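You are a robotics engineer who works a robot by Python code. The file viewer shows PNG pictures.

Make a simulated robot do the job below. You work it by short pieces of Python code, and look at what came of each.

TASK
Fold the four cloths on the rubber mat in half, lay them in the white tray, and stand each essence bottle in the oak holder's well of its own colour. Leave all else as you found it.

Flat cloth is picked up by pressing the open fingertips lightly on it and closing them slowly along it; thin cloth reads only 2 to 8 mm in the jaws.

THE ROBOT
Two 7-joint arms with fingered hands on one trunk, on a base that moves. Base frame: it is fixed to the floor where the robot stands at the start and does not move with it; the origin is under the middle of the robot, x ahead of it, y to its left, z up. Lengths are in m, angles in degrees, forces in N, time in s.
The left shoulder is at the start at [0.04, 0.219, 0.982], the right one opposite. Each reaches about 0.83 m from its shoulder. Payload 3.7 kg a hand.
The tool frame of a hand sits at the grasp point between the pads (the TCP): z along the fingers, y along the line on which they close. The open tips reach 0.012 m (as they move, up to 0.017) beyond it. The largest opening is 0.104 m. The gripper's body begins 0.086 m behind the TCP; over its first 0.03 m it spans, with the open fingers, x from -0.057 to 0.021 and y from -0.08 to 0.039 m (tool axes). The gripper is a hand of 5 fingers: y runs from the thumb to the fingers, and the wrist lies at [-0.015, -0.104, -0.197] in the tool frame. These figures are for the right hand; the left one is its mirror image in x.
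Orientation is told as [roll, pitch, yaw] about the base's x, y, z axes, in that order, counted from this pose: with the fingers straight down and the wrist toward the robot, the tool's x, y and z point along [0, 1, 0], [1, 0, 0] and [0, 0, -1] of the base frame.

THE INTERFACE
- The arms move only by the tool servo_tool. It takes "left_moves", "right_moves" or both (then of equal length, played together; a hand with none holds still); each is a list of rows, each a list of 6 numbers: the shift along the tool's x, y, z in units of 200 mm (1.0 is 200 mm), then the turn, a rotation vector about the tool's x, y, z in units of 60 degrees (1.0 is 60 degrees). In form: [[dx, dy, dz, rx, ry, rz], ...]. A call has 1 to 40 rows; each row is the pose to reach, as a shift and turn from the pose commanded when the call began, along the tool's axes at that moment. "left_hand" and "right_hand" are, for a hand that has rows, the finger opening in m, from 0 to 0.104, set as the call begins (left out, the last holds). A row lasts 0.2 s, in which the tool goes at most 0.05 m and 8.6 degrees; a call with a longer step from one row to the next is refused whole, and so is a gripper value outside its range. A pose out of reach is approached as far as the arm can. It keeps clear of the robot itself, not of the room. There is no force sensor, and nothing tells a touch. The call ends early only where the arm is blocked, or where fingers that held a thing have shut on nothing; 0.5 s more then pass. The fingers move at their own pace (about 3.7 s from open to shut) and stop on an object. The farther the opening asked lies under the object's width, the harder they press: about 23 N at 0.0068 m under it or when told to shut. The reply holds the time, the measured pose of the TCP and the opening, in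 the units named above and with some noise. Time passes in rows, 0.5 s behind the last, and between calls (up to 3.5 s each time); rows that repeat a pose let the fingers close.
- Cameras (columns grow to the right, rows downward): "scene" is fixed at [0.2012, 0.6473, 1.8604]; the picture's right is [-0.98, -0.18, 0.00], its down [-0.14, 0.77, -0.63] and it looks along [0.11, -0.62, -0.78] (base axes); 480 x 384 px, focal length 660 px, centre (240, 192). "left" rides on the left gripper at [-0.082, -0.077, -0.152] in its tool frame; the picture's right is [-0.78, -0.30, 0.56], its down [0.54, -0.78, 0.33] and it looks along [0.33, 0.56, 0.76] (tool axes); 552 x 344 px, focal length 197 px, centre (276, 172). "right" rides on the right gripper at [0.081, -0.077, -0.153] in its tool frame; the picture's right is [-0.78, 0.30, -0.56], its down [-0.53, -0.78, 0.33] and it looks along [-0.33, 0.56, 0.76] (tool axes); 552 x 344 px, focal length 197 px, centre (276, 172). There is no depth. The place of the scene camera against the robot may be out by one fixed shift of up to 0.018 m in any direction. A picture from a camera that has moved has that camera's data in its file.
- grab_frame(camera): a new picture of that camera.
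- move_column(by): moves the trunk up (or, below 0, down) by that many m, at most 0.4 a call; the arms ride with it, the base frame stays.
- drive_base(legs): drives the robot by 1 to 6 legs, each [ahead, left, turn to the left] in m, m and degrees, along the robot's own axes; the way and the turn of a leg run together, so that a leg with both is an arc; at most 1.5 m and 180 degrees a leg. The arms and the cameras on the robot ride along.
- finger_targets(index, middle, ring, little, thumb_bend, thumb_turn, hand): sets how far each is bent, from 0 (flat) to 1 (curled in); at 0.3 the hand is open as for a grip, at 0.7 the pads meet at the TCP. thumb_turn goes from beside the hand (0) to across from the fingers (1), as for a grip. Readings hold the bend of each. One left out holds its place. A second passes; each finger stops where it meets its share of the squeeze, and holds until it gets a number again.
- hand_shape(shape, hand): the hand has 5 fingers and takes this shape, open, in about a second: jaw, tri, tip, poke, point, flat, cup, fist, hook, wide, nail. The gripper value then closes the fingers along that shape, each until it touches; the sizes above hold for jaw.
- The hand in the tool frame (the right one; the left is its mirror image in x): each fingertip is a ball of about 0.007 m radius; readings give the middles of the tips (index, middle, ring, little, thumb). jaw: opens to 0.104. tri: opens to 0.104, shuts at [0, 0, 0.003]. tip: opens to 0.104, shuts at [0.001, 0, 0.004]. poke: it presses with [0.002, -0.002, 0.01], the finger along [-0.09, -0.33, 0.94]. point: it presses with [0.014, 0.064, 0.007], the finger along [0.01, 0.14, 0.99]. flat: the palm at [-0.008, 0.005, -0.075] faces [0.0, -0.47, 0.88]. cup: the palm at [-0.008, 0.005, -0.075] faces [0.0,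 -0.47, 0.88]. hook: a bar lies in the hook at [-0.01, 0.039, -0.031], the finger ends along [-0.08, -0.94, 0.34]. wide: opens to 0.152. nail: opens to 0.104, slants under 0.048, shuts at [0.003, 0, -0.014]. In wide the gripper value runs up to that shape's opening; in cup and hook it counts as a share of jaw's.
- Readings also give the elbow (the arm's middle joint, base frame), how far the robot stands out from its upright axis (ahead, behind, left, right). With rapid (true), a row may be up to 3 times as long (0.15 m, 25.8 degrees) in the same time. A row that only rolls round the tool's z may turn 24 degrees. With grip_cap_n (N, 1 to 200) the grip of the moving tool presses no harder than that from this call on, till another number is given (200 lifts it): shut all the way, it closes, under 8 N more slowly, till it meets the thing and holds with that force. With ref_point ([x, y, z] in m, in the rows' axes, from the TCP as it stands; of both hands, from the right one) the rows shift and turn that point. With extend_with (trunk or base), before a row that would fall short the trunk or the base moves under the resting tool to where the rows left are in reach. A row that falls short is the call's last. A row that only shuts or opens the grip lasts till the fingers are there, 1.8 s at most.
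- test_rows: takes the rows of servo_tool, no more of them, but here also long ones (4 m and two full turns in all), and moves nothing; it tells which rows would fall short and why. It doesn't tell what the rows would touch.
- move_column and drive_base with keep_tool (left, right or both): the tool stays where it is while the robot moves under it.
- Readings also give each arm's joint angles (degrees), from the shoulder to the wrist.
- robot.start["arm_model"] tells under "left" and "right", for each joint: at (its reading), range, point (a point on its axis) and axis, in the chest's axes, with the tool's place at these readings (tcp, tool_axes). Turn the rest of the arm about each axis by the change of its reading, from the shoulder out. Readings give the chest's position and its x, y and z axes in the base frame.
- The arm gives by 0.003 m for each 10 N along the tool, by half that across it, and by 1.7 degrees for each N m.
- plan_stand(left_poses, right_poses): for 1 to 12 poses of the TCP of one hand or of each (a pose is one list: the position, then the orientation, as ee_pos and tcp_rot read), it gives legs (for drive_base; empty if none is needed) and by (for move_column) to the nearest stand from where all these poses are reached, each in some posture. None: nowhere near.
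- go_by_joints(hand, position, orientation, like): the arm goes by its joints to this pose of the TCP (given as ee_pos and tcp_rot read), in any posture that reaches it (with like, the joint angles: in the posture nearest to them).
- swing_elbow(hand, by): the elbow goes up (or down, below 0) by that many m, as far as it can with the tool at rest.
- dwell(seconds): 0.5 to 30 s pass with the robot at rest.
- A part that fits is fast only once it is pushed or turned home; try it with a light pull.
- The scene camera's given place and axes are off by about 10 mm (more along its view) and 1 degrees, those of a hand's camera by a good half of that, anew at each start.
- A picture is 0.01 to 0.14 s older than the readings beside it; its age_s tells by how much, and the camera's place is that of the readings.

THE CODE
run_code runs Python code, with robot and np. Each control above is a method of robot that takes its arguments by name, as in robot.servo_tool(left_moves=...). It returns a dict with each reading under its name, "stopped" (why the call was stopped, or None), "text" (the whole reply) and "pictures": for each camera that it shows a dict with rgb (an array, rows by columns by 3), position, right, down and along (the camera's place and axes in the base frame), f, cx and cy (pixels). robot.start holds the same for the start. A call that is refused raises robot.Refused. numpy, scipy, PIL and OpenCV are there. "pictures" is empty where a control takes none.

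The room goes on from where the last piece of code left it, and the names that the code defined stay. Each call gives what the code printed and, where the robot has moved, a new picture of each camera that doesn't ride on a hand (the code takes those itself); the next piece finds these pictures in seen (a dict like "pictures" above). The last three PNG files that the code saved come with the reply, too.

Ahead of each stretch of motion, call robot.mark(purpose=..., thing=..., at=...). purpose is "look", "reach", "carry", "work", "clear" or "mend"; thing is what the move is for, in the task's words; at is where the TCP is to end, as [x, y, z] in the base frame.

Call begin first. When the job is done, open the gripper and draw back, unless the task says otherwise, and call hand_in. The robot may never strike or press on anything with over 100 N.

Request:
begin()

```text
The code runs in /workdir/runs/start0.
clock: 0.0
left_ee_pos: [0.5878, 0.0493, 0.9485]
left_tcp_rot: [-0.1, 0.4, 0.5]
left_finger_gap: 0.1037
left_shape: jaw
left_bend: [0.3, 0.3, 0.3, 0.3, 0.3, 0.97]
left_fingertips: [[-0.0058, 0.0585, 0.0022], [0.011, 0.0585, 0.0039], [0.0277, 0.0598, 0.0004], [0.0433, 0.0577, -0.0191], [0.0001, -0.0587, 0.0016]]
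left_joint angles: [94.4, 16.0, -64.2, 78.6, 56.2, -97.5, 53.7]
left_elbow: [0.3481, 0.2892, 1.0141]
right_ee_pos: [0.4159, -0.3194, 0.9675]
right_tcp_rot: [0.1, -0.5, -0.1]
right_finger_gap: 0.1037
right_shape: jaw
right_bend: [0.3, 0.3, 0.3, 0.3, 0.3, 0.97]
right_fingertips: [[0.0058, 0.0577, 0.003], [-0.0109, 0.059, 0.0043], [-0.0282, 0.0597, -0.0001], [-0.0431, 0.0571, -0.0198], [0.0003, -0.0583, 0.002]]
right_joint angles: [-1.4, 119.5, 22.5, 119.1, 101.5, -62.2, 41.9]
right_elbow: [0.0619, -0.492, 1.1438]
trunk travel left (down, up): [-0.219, 0.253]
robot x, y, heading: [-0.0017, 0.002, -0.1]
stands out: [0.66, 0.43, 0.36, 0.57]
chest position: [0.0011, -0.0014, 0.9811]
chest axes: [[1.0, 0.0, -0.0012], [0.0, 1.0, 0.0014], [0.0012, -0.0014, 1.0]]
at 0 s; pictures: scene
```

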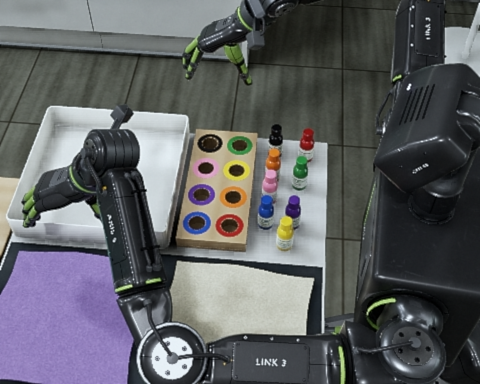

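```python
from PIL import Image
import json
print(robot.start.keys())
print(robot.start['arm_model'])
def save(p,name,s=2):
    im=Image.fromarray(p['rgb']); im=im.resize((im.width*s,im.height*s),Image.LANCZOS); im.save(name)
P0={}
for c in ['scene','left','right']:
    r=robot.grab_frame(camera=c)
    p=r['pictures'][c]; P0[c]=p
    print(c,{k:v for k,v in p.items() if k!='rgb'})
    save(p,c+'.png',3 if c=='scene' else 2)
print(r['text'])
```

```text
dict_keys(['stopped', 'text', 'clock', 'left_ee_pos', 'left_tcp_rot', 'left_finger_gap', 'left_shape', 'left_bend', 'left_fingertips', 'left_joint angles', 'left_elbow', 'right_ee_pos', 'right_tcp_rot', 'right_finger_gap', 'right_shape', 'right_bend', 'right_fingertips', 'right_joint angles', 'right_elbow', 'trunk travel left (down, up)', 'robot x, y, heading', 'stands out', 'chest position', 'chest axes', 'pictures', 'arm_model'])
{'left': {'at': [94.35, 15.99, -64.24, 78.61, 56.21, -97.5, 53.69], 'range': [[-66.0, 170.0], [-23.0, 147.0], [-147.0, 147.0], [2.0, 144.0], [-164.0, 164.0], [-115.0, 115.0], [-172.0, 172.0]], 'point': [[0.0388, 0.152, 0.0004], [0.0388, 0.2205, 0.0003], [0.13, 0.2467, 0.0073], [0.3471, 0.2906, 0.0328], [0.4025, 0.225, 0.0755], [0.4819, 0.067, 0.1669], [0.5148, 0.0671, 0.1228]], 'axis': [[0.0, -1.0, 0.0014], [-0.0771, 0.0014, 0.997], [-0.9584, -0.2756, -0.0737], [0.1888, -0.419, -0.8882], [-0.3989, 0.7937, -0.4592], [-0.6408, -0.5995, -0.4796], [-0.5983, -0.0015, 0.8013]], 'slides': [False, False, False, False, False, False, False], 'tcp': [0.5856, 0.052, -0.0308], 'tool_axes': [[-0.0082, 1.0, -0.0043], [1.0, 0.0082, -0.0044], [-0.0044, -0.0043, -1.0]]}, 'right': {'at': [-1.39, 119.46, 22.51, 119.12, 101.48, -62.17, 41.85], 'range': [[-66.0, 170.0], [-23.0, 147.0], [-147.0, 147.0], [2.0, 144.0],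 [-164.0, 164.0], [-115.0, 115.0], [-172.0, 172.0]], 'point': [[0.0388, -0.1493, 0.0008], [0.0388, -0.2178, 0.0009], [0.0399, -0.3006, 0.0478], [0.0611, -0.49, 0.1635], [0.146, -0.4482, 0.1782], [0.3069, -0.3311, 0.1846], [0.3405, -0.3312, 0.1411]], 'axis': [[0.0, -1.0, 0.0014], [-0.9997, 0.0, 0.0231], [0.0114, -0.87, 0.4929], [-0.3642, 0.4555, 0.8123], [0.808, 0.5883, 0.0323], [0.5264, -0.7454, 0.409], [0.6113, -0.0026, -0.7914]], 'slides': [False, False, False, False, False, False, False], 'tcp': [0.4137, -0.3166, -0.0114], 'tool_axes': [[0.0023, 1.0, -0.0016], [0.9999, -0.0022, 0.0119], [0.0119, -0.0016, -0.9999]]}}
scene {'position': array([0.2012, 0.6473, 1.8604]), 'right': array([-0.984 , -0.1782,  0.    ]), 'down': array([-0.1387,  0.7659, -0.6278]), 'along': array([ 0.1119, -0.6178, -0.7784]), 'f': 659.8, 'cx': 240.0, 'cy': 192.0, 'age_s': 0.041}
left {'position': array([ 0.5129, -0.0323,  1.101 ]), 'right': array([-0.2921, -0.7794, -0.5544]), 'down': array([-0.7841,  0.527 , -0.3278]), 'along': array([ 0.5475,  0.339 , -0.7651]), 'f': 197.1, 'cx': 276.0, 'cy': 172.0, 'age_s': 0.051}
right {'position': array([ 0.338 , -0.2382,  1.1196]), 'right': array([ 0.2901, -0.7775,  0.558 ]), 'down': array([-0.7741, -0.5335, -0.3408]), 'along': array([ 0.5627, -0.3331, -0.7566]), 'f': 197.1, 'cx': 276.0, 'cy': 172.0, 'age_s': 0.052}
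taken
at 0 s; pictures: scene.png, left.png, right.png
```

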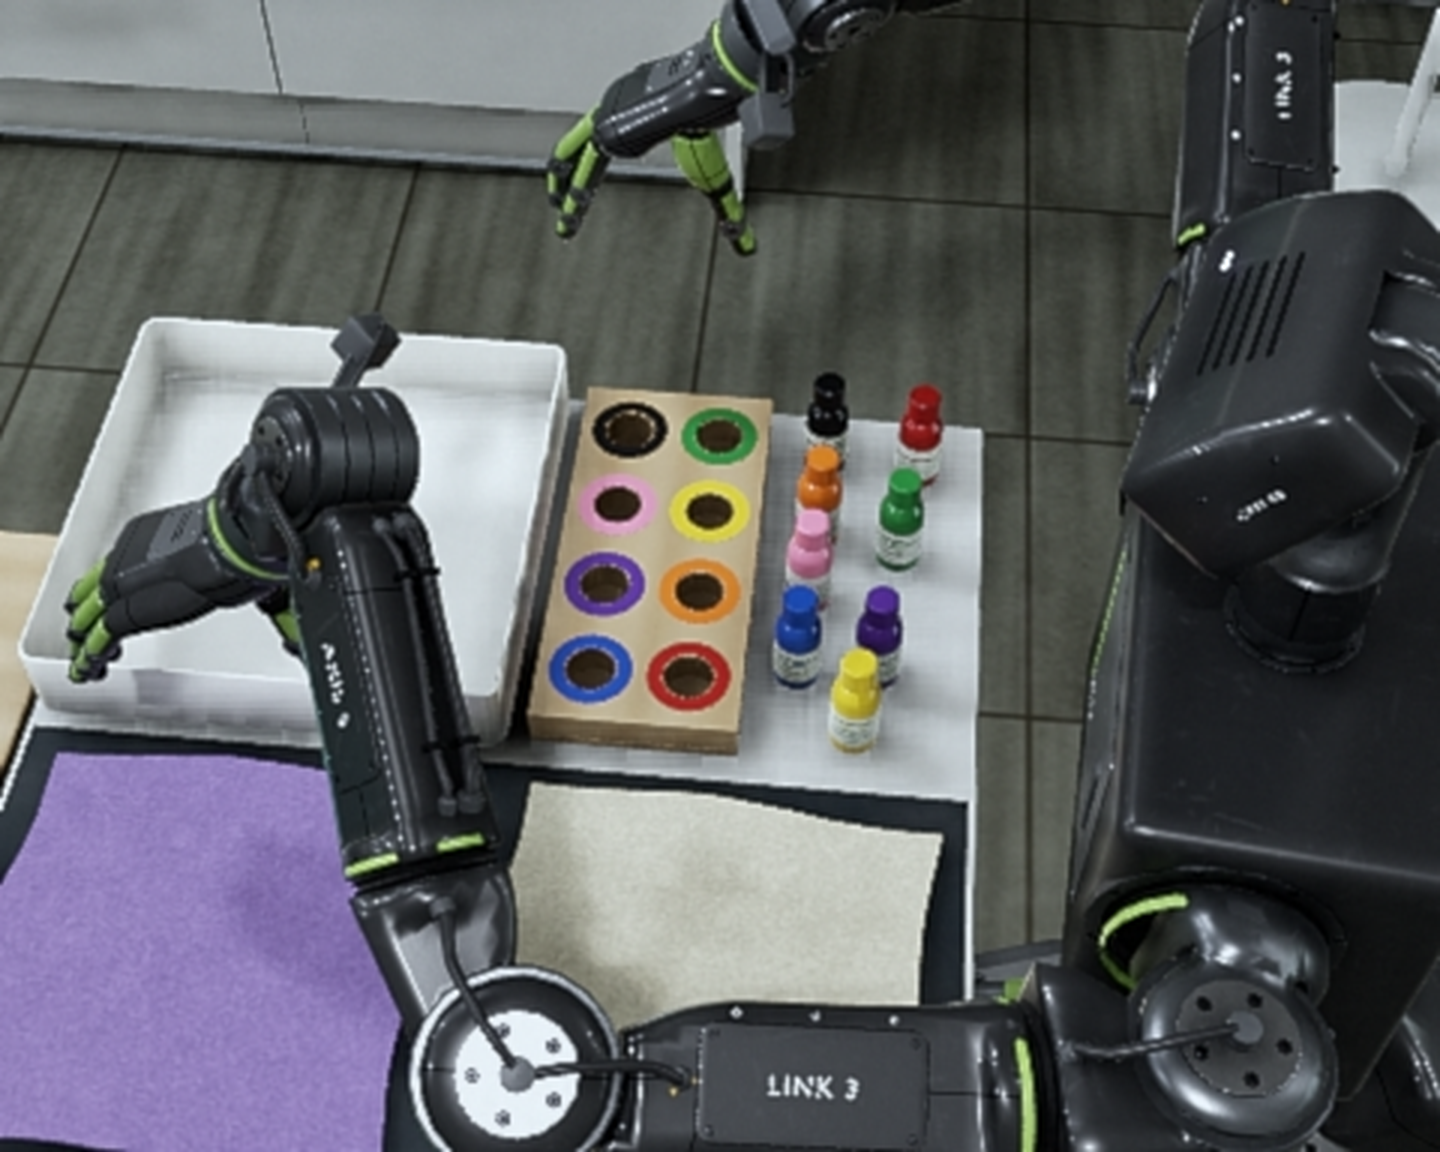

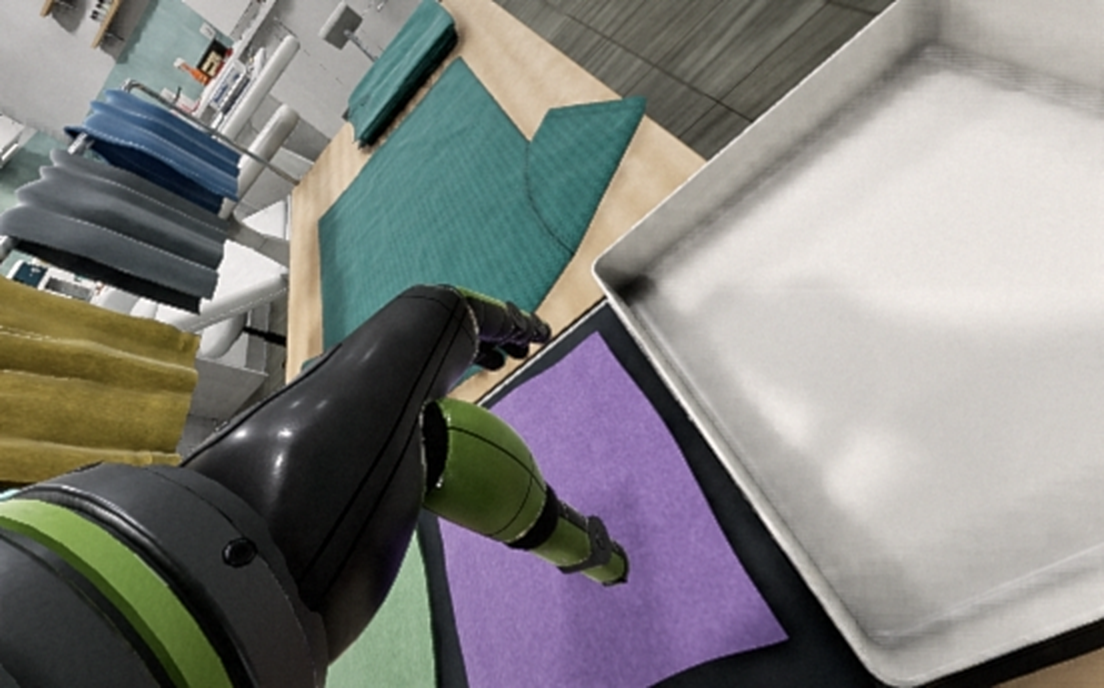

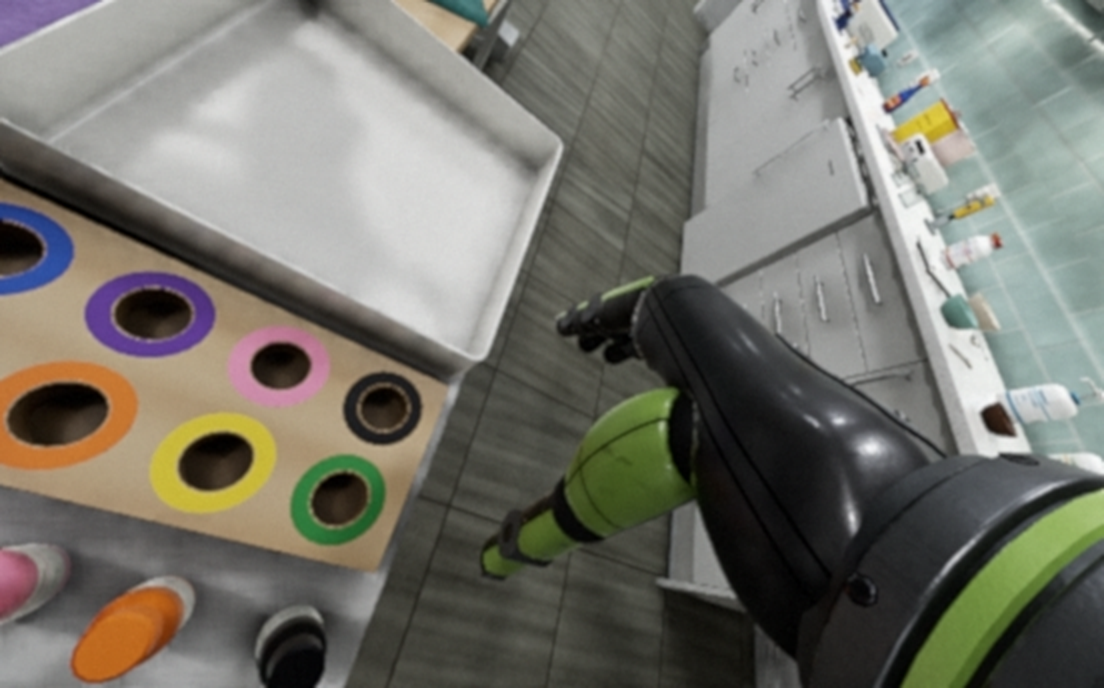

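```python
np.set_printoptions(precision=4,suppress=True,linewidth=150)
from scipy.spatial.transform import Rotation as Rot
def ray(p,u,v):
    d=p['along']+p['right']*(u-p['cx'])/p['f']+p['down']*(v-p['cy'])/p['f']
    return np.array(p['position']),d/np.linalg.norm(d)
def onz(p,u,v,z):
    o,d=ray(p,u,v); return o+d*(z-o[2])/d[2]
def proj(p,X):
    X=np.asarray(X,float)-p['position']; z=X@p['along']
    return np.stack([p['cx']+p['f']*(X@p['right'])/z,p['cy']+p['f']*(X@p['down'])/z],-1)
def tri(obs):
    A=np.zeros((3,3));b=np.zeros(3)
    rs=[ray(*o) for o in obs]
    for o,d in rs:
        M=np.eye(3)-np.outer(d,d);A+=M;b+=M@o
    X=np.linalg.solve(A,b)
    return X,[round(float(np.linalg.norm(np.cross(X-o,d))),4) for o,d in rs]
S,L,R=P0['scene'],P0['left'],P0['right']
pts={'black':((630,430),(383,408)),'green':((719,436),(338,499)),'pink':((618,503),(280,366)),'yellow':((709,510),(215,462)),'purple':((604,584),(151,314)),'orange':((699,591),(57,415)),
'holder c':((771,400),(377,571)),'tray nr':((562,348),(482,360)),'tray fr':((148,320),(560,139)),'orange cap':((821,455),(104,651))}
for k,(a,b) in pts.items():
    print(k,*tri([(S,a[0]/3,a[1]/3),(R,b[0]/2,b[1]/2)]))
print('purple c',*tri([(S,57/3,753/3),(L,597/2,331/2)]))
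print('tray fl',*tri([(S,22/3,655/3),(L,594/2,268/2)]))
print('tray nl',*tri([(S,495/3,695/3),(L,880/2,684/2)]))
print('tray nl',*tri([(S,495/3,695/3),(R,0/2,121/2)]))
```

```text
black [ 0.4221 -0.2602  0.8605] [0.0068, 0.0068]
green [ 0.3632 -0.2636  0.8654] [0.0037, 0.0037]
pink [ 0.4177 -0.1987  0.855 ] [0.0066, 0.0066]
yellow [ 0.3586 -0.2039  0.8568] [0.0043, 0.0043]
purple [ 0.4131 -0.1339  0.849 ] [0.0068, 0.0068]
orange [ 0.3531 -0.1403  0.8496] [0.0046, 0.0046]
holder c [ 0.3361 -0.2995  0.8698] [0.0006, 0.0006]
tray nr [ 0.4773 -0.3004  0.8856] [0.0093, 0.0093]
tray fr [ 0.7756 -0.2767  0.8759] [0.0125, 0.0125]
orange cap [ 0.2911 -0.2207  0.9072] [0.0005, 0.0005]
purple c [0.7156 0.0466 0.824 ] [0.0166, 0.0166]
tray fl [0.7408 0.0121 0.8682] [0.0186, 0.0186]
tray nl [ 0.4591 -0.0118  0.8846] [0.0005, 0.0005]
tray nl [ 0.4607 -0.0298  0.8556] [0.0056, 0.0056]
at 0 s; pictures: none, as the robot has not moved
```

```python
from PIL import ImageDraw
R0=np.array([[0,1,0],[1,0,0],[0,0,-1.]]).T
def rotm(rpy): return Rot.from_euler('xyz',rpy,degrees=True).as_matrix()@R0
def rpyof(M): return Rot.from_matrix(M@R0.T).as_euler('xyz',degrees=True)
def tips(r,h):
    return np.array(r[h+'_ee_pos'])+np.array(r[h+'_fingertips'])@rotm(r[h+'_tcp_rot']).T
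def crop(p,box,s,name,marks=None,grid=None):
    x0,y0,x1,y1=box
    im=Image.fromarray(p['rgb']).crop(box).resize(((x1-x0)*s,(y1-y0)*s),Image.BICUBIC)
    d=ImageDraw.Draw(im)
    if grid:
        for x in range((x0//grid+1)*grid,x1,grid):
            d.line([((x-x0)*s,0),((x-x0)*s,8)],fill=(255,255,0)); d.text(((x-x0)*s+2,8),str(x),fill=(255,255,0))
        for y in range((y0//grid+1)*grid,y1,grid):
            d.line([(0,(y-y0)*s),(8,(y-y0)*s)],fill=(255,255,0)); d.text((10,(y-y0)*s-4),str(y),fill=(255,255,0))
    if marks is not None:
        for u,v in np.asarray(marks).reshape(-1,2):
            x,y=(u-x0)*s,(v-y0)*s
            d.line([(x-5,y),(x+5,y)],fill=(255,0,0)); d.line([(x,y-5),(x,y+5)],fill=(255,0,0))
    im.save(name)
st=robot.start
T=np.vstack([tips(st,'left'),tips(st,'right')])
print(T,proj(S,T))
crop(S,(0,0,280,250),5,'a.png',proj(S,T),20)
crop(L,(200,100,400,320),5,'b.png',proj(L,T[:5]),20)
crop(R,(200,100,400,320),5,'c.png',proj(R,T[5:]),20)
```

```text
[[ 0.6463  0.044   0.9459]
 [ 0.6462  0.0608  0.9442]
 [ 0.6474  0.0775  0.9476]
 [ 0.6453  0.0931  0.9671]
 [ 0.5291  0.0489  0.9473]
 [ 0.4736 -0.3137  0.965 ]
 [ 0.4749 -0.3304  0.9637]
 [ 0.4755 -0.3477  0.9681]
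 [ 0.4728 -0.3626  0.9877]
 [ 0.3576 -0.319   0.965 ]] [[ 47.765  221.2683]
 [ 44.5559 229.6957]
 [ 39.8365 236.3405]
 [ 34.7906 237.3729]
 [112.4226 233.0084]
 [191.6443  86.28  ]
 [192.9097  81.1801]
 [194.381   73.8653]
 [196.8407  61.731 ]
 [249.1948  91.5592]]
at 0 s; pictures: a.png, b.png, c.png
```

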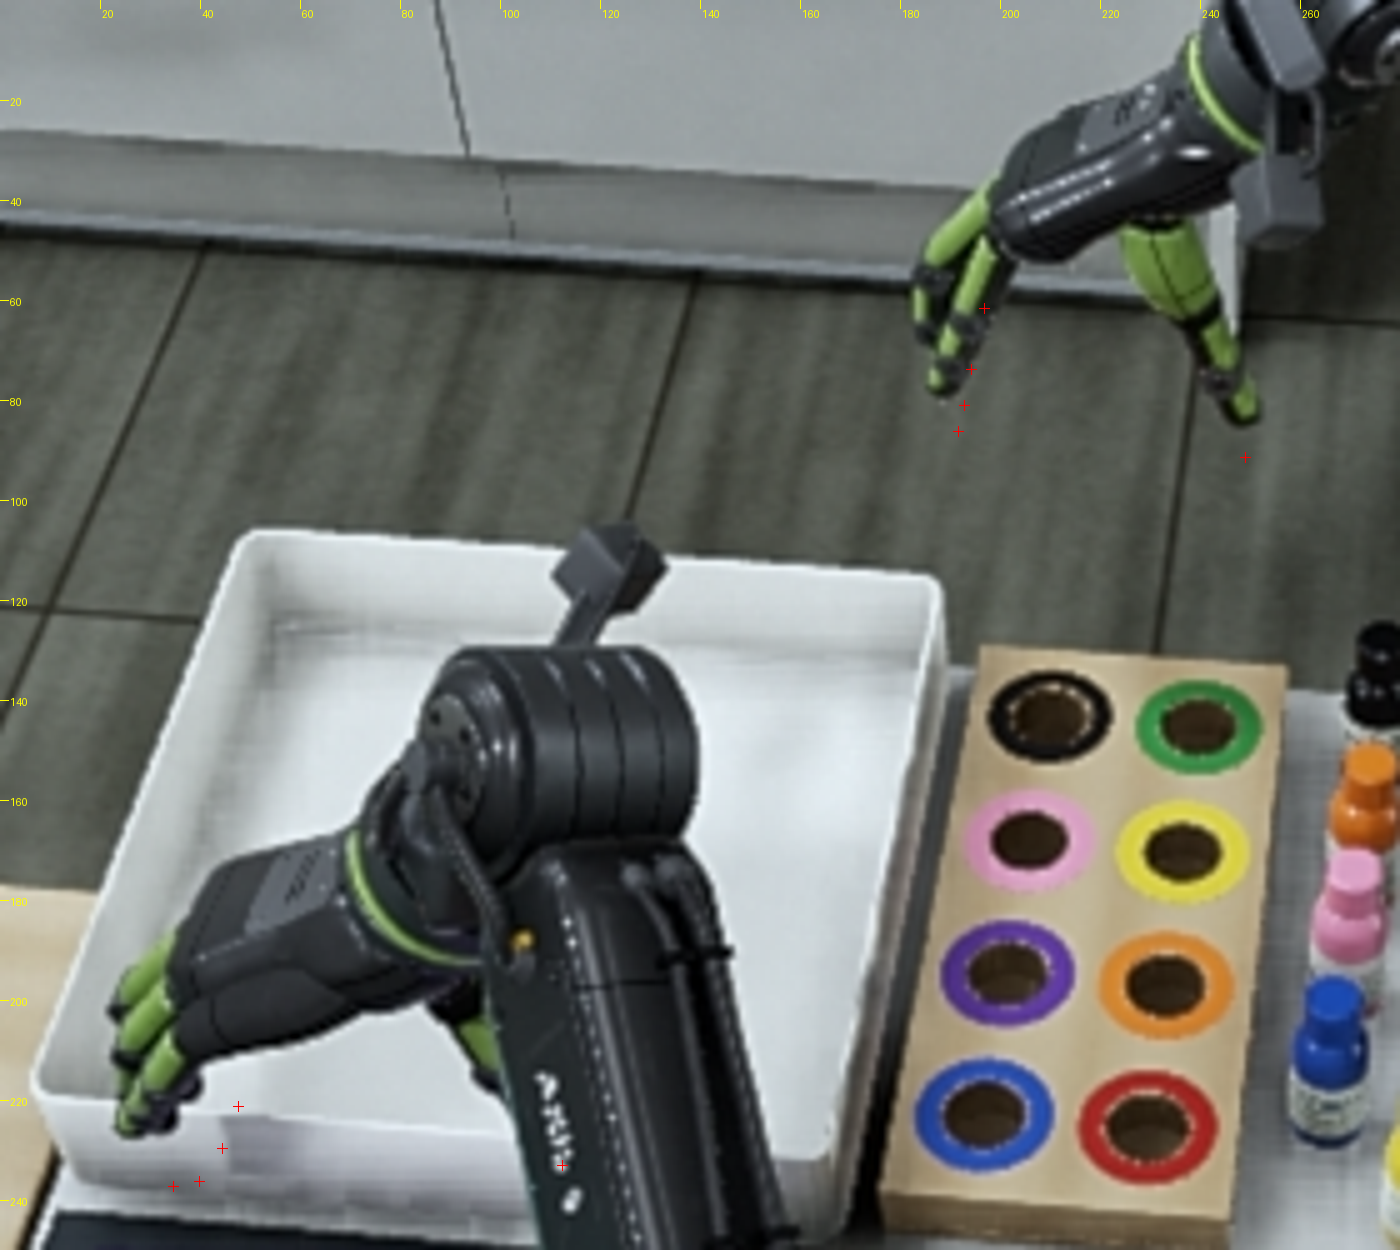

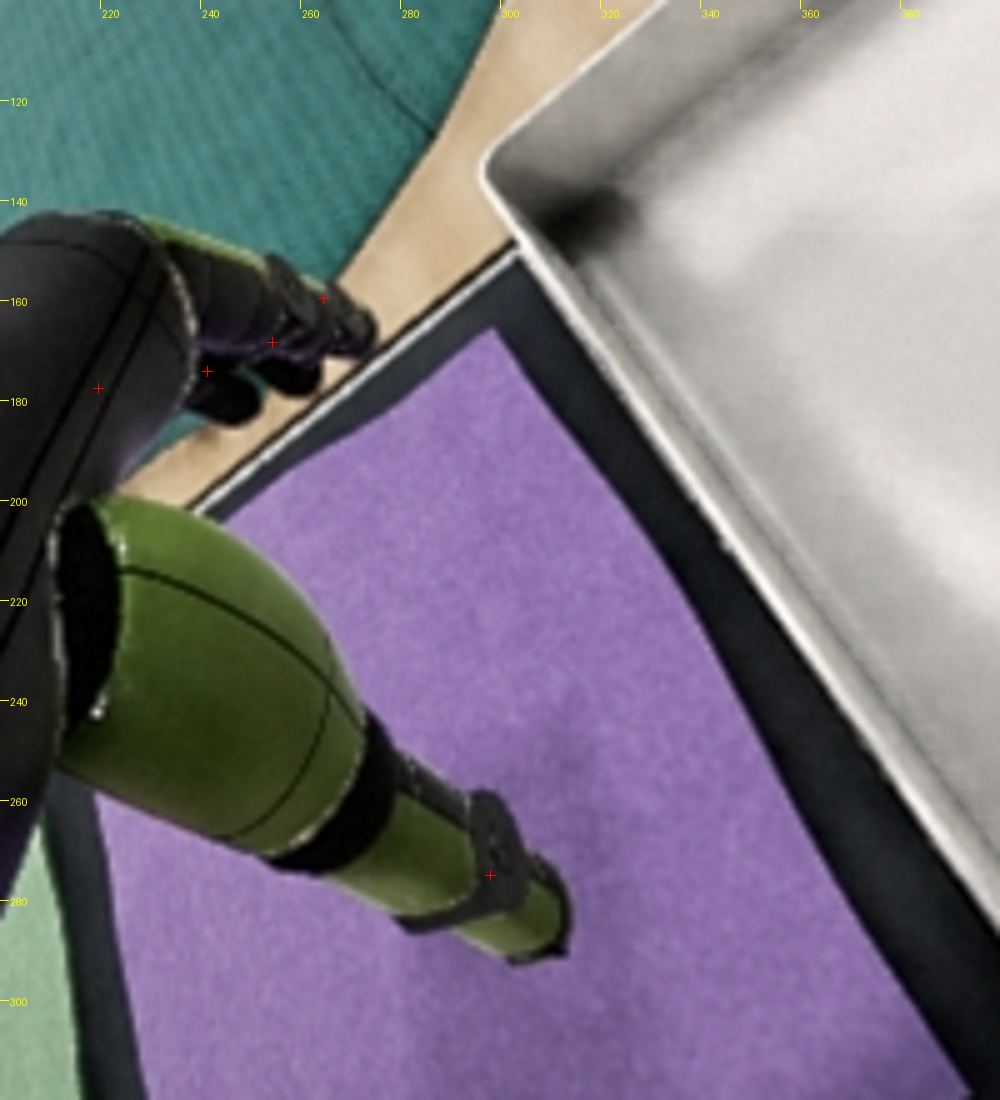

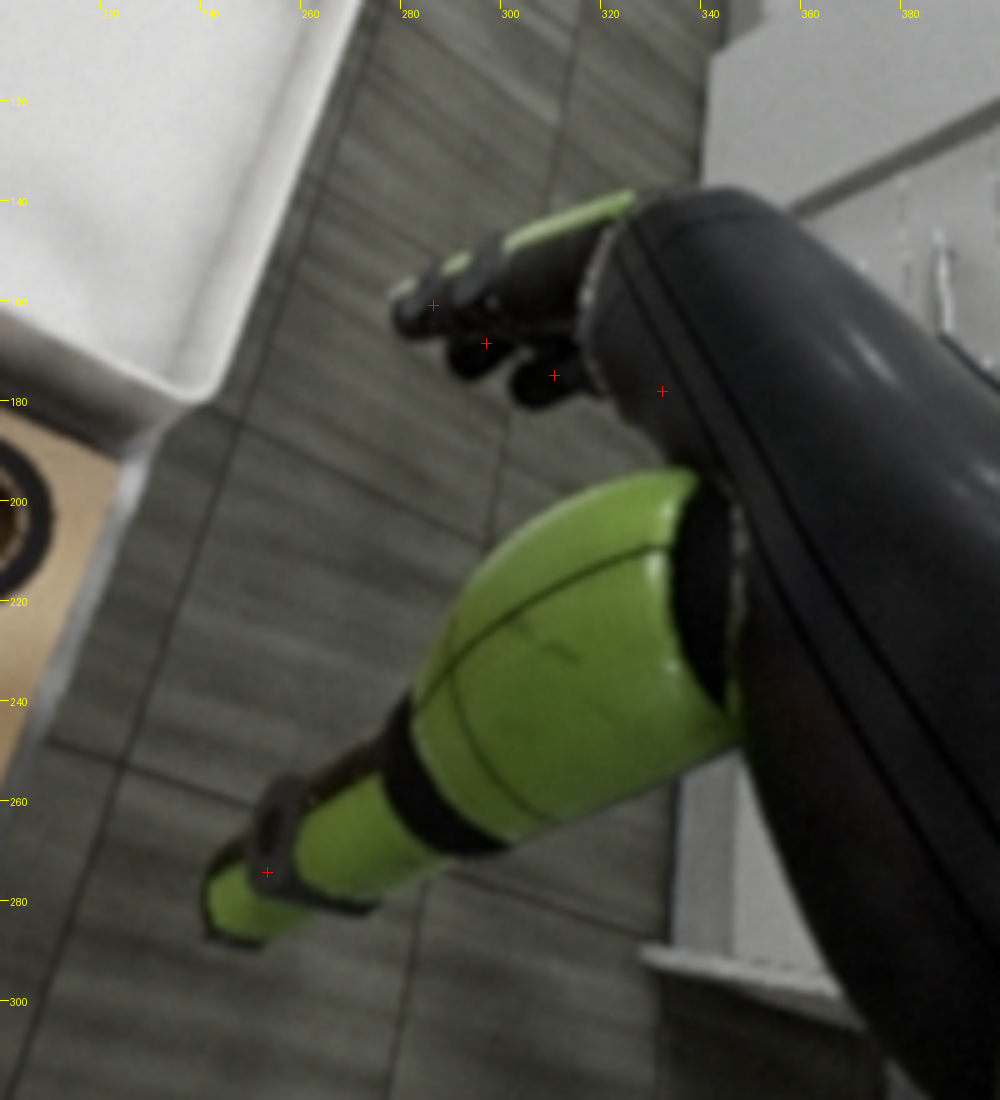

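```python
fr=[robot.grab_frame(camera='scene')['pictures']['scene'] for i in range(6)]
S=dict(fr[0]); S['rgb']=np.mean([f['rgb'] for f in fr],0).round().astype(np.uint8)
def grab(c,n=4):
    fr=[robot.grab_frame(camera=c)['pictures'][c] for i in range(n)]
    p=dict(fr[-1]); p['rgb']=np.mean([f['rgb'] for f in fr],0).round().astype(np.uint8)
    for k in ['position','right','down','along']: p[k]=np.mean([f[k] for f in fr],0)
    return p
L=grab('left');R=grab('right')
Sg=dict(S); Sg['rgb']=(255*(S['rgb']/255.)**0.6).astype(np.uint8)
crop(Sg,(280,220,480,384),6,'a.png',None,20)
crop(S,(170,115,340,265),8,'b.png',None,10)
crop(L,(0,0,552,344),3,'c.png',None,20)
for z in (0,0.2,0.3,0.82): print(z,onz(S,340,318,z),onz(S,327,143,z),onz(S,324,330,z))
```

```text
0 [ 0.0692 -0.3852  0.    ] [ 0.182  -1.1277  0.    ] [ 0.1145 -0.3349  0.    ]
0.2 [ 0.0834 -0.2742  0.2   ] [ 0.1841 -0.9369  0.2   ] [ 0.1238 -0.2293  0.2   ]
0.3 [ 0.0905 -0.2187  0.3   ] [ 0.1851 -0.8415  0.3   ] [ 0.1285 -0.1765  0.3   ]
0.82 [0.1274 0.0699 0.82  ] [ 0.1905 -0.3453  0.82  ] [0.1527 0.098  0.82  ]
at 0 s; pictures: a.png, b.png, c.png
```

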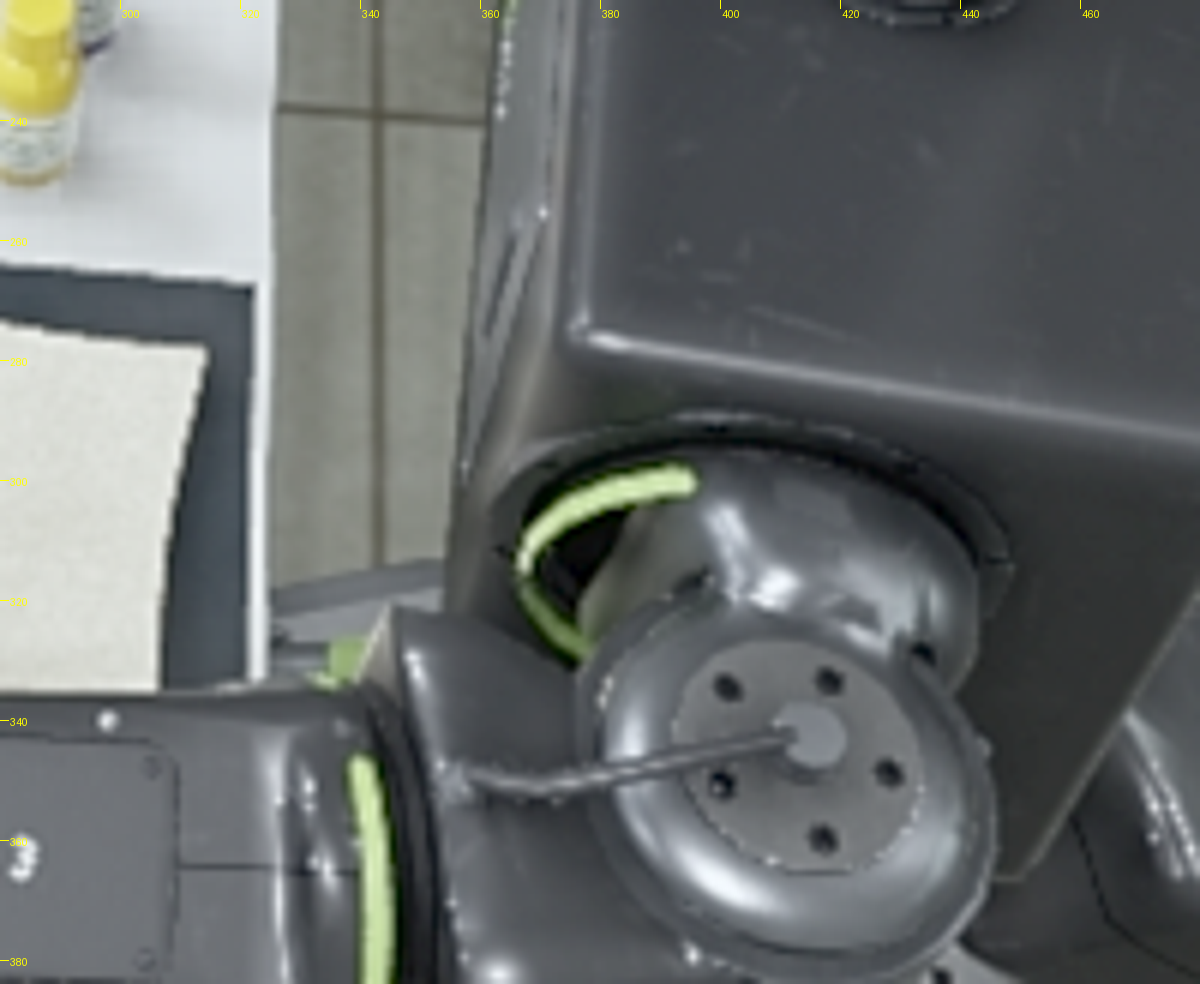

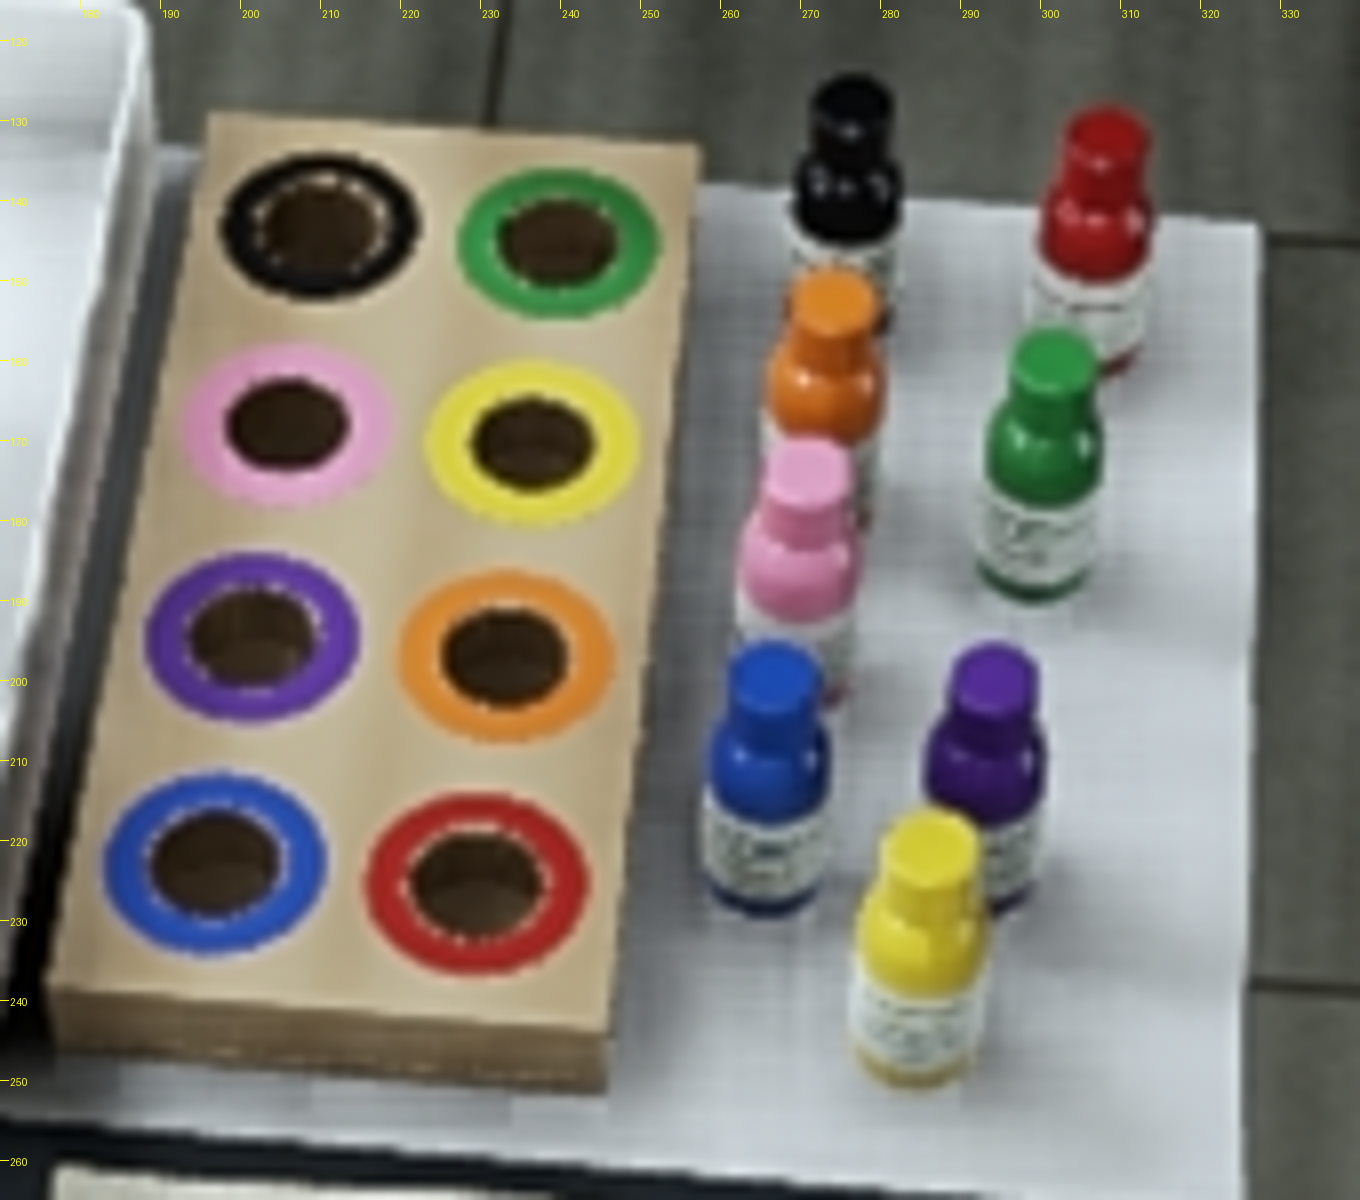

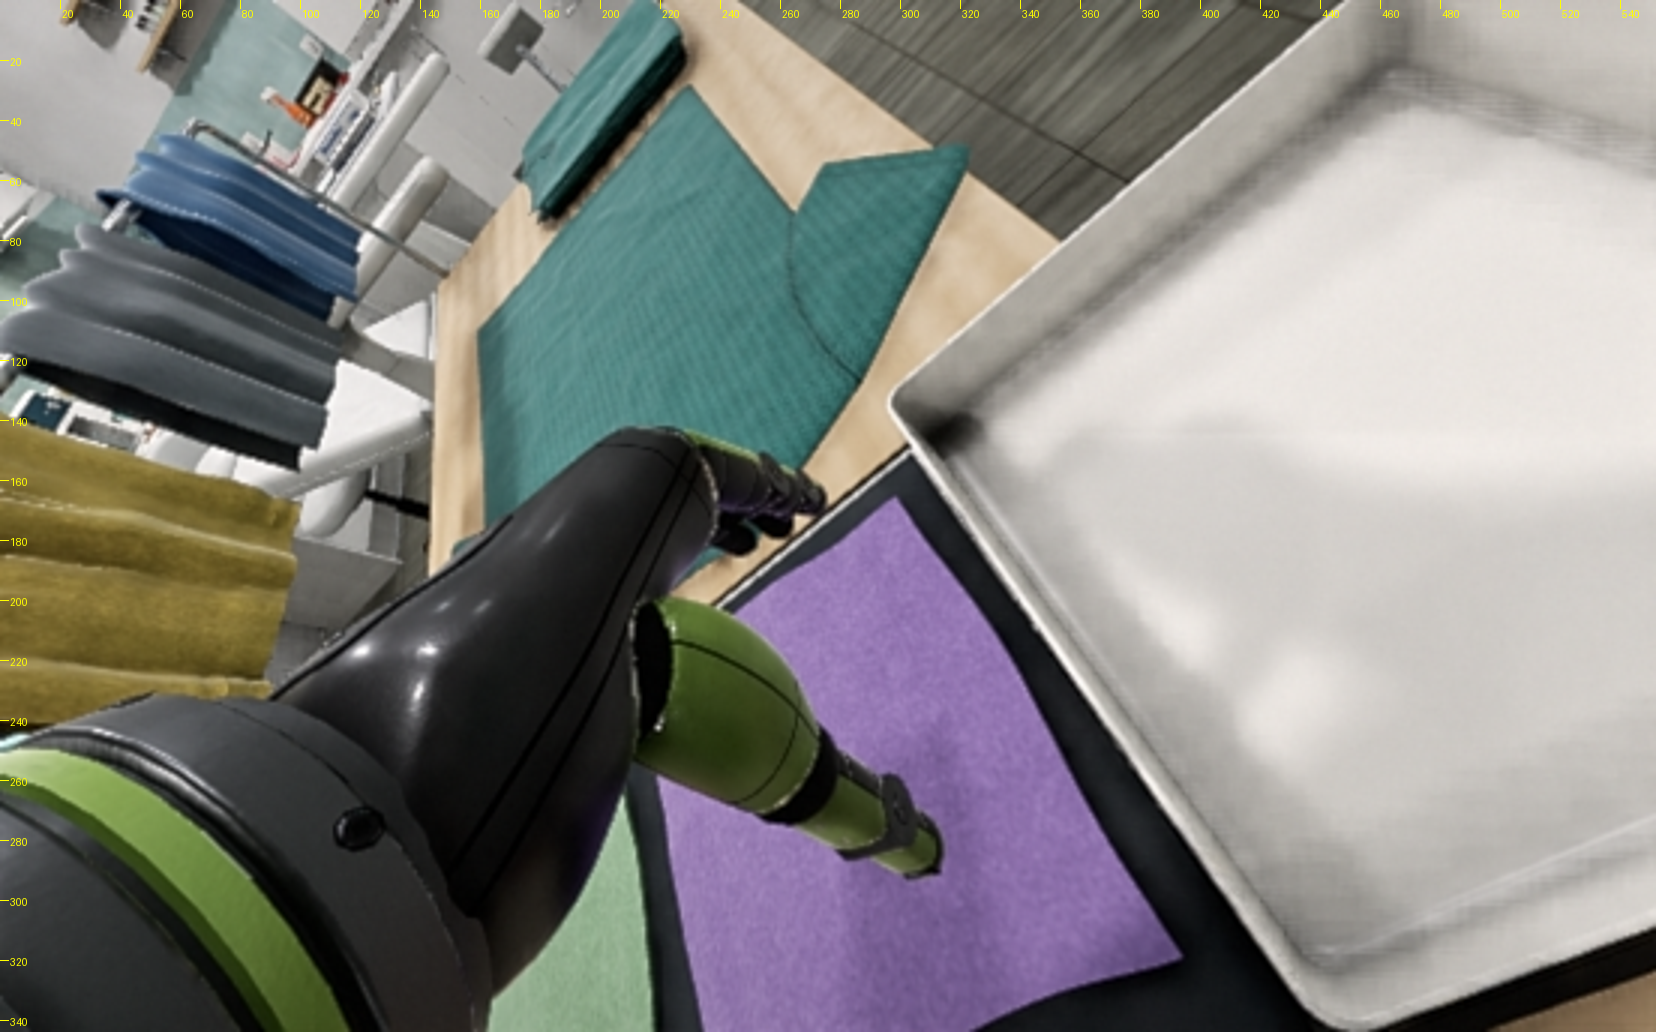

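```python
from scipy.optimize import least_squares
crop(R,(0,0,300,344),4,'a.png',None,20)
Sb=dict(S); crop(Sb,(0,200,340,384),4,'b.png',None,20)
def corr(p,x):
    # x: 3 shift (camera axes), 3 rotvec (camera axes)
    C=np.stack([p['right'],p['down'],p['along']],1)
    U,_,Vt=np.linalg.svd(C); C=U@Vt
    C2=C@Rot.from_rotvec(x[3:6]).as_matrix()
    q=dict(p); q['position']=p['position']+C@x[:3]; q['right'],q['down'],q['along']=C2.T
    return q
print(np.linalg.det(np.stack([S['right'],S['down'],S['along']],1)))
```

```text
1.00004479278
at 0 s; pictures: a.png, b.png
```

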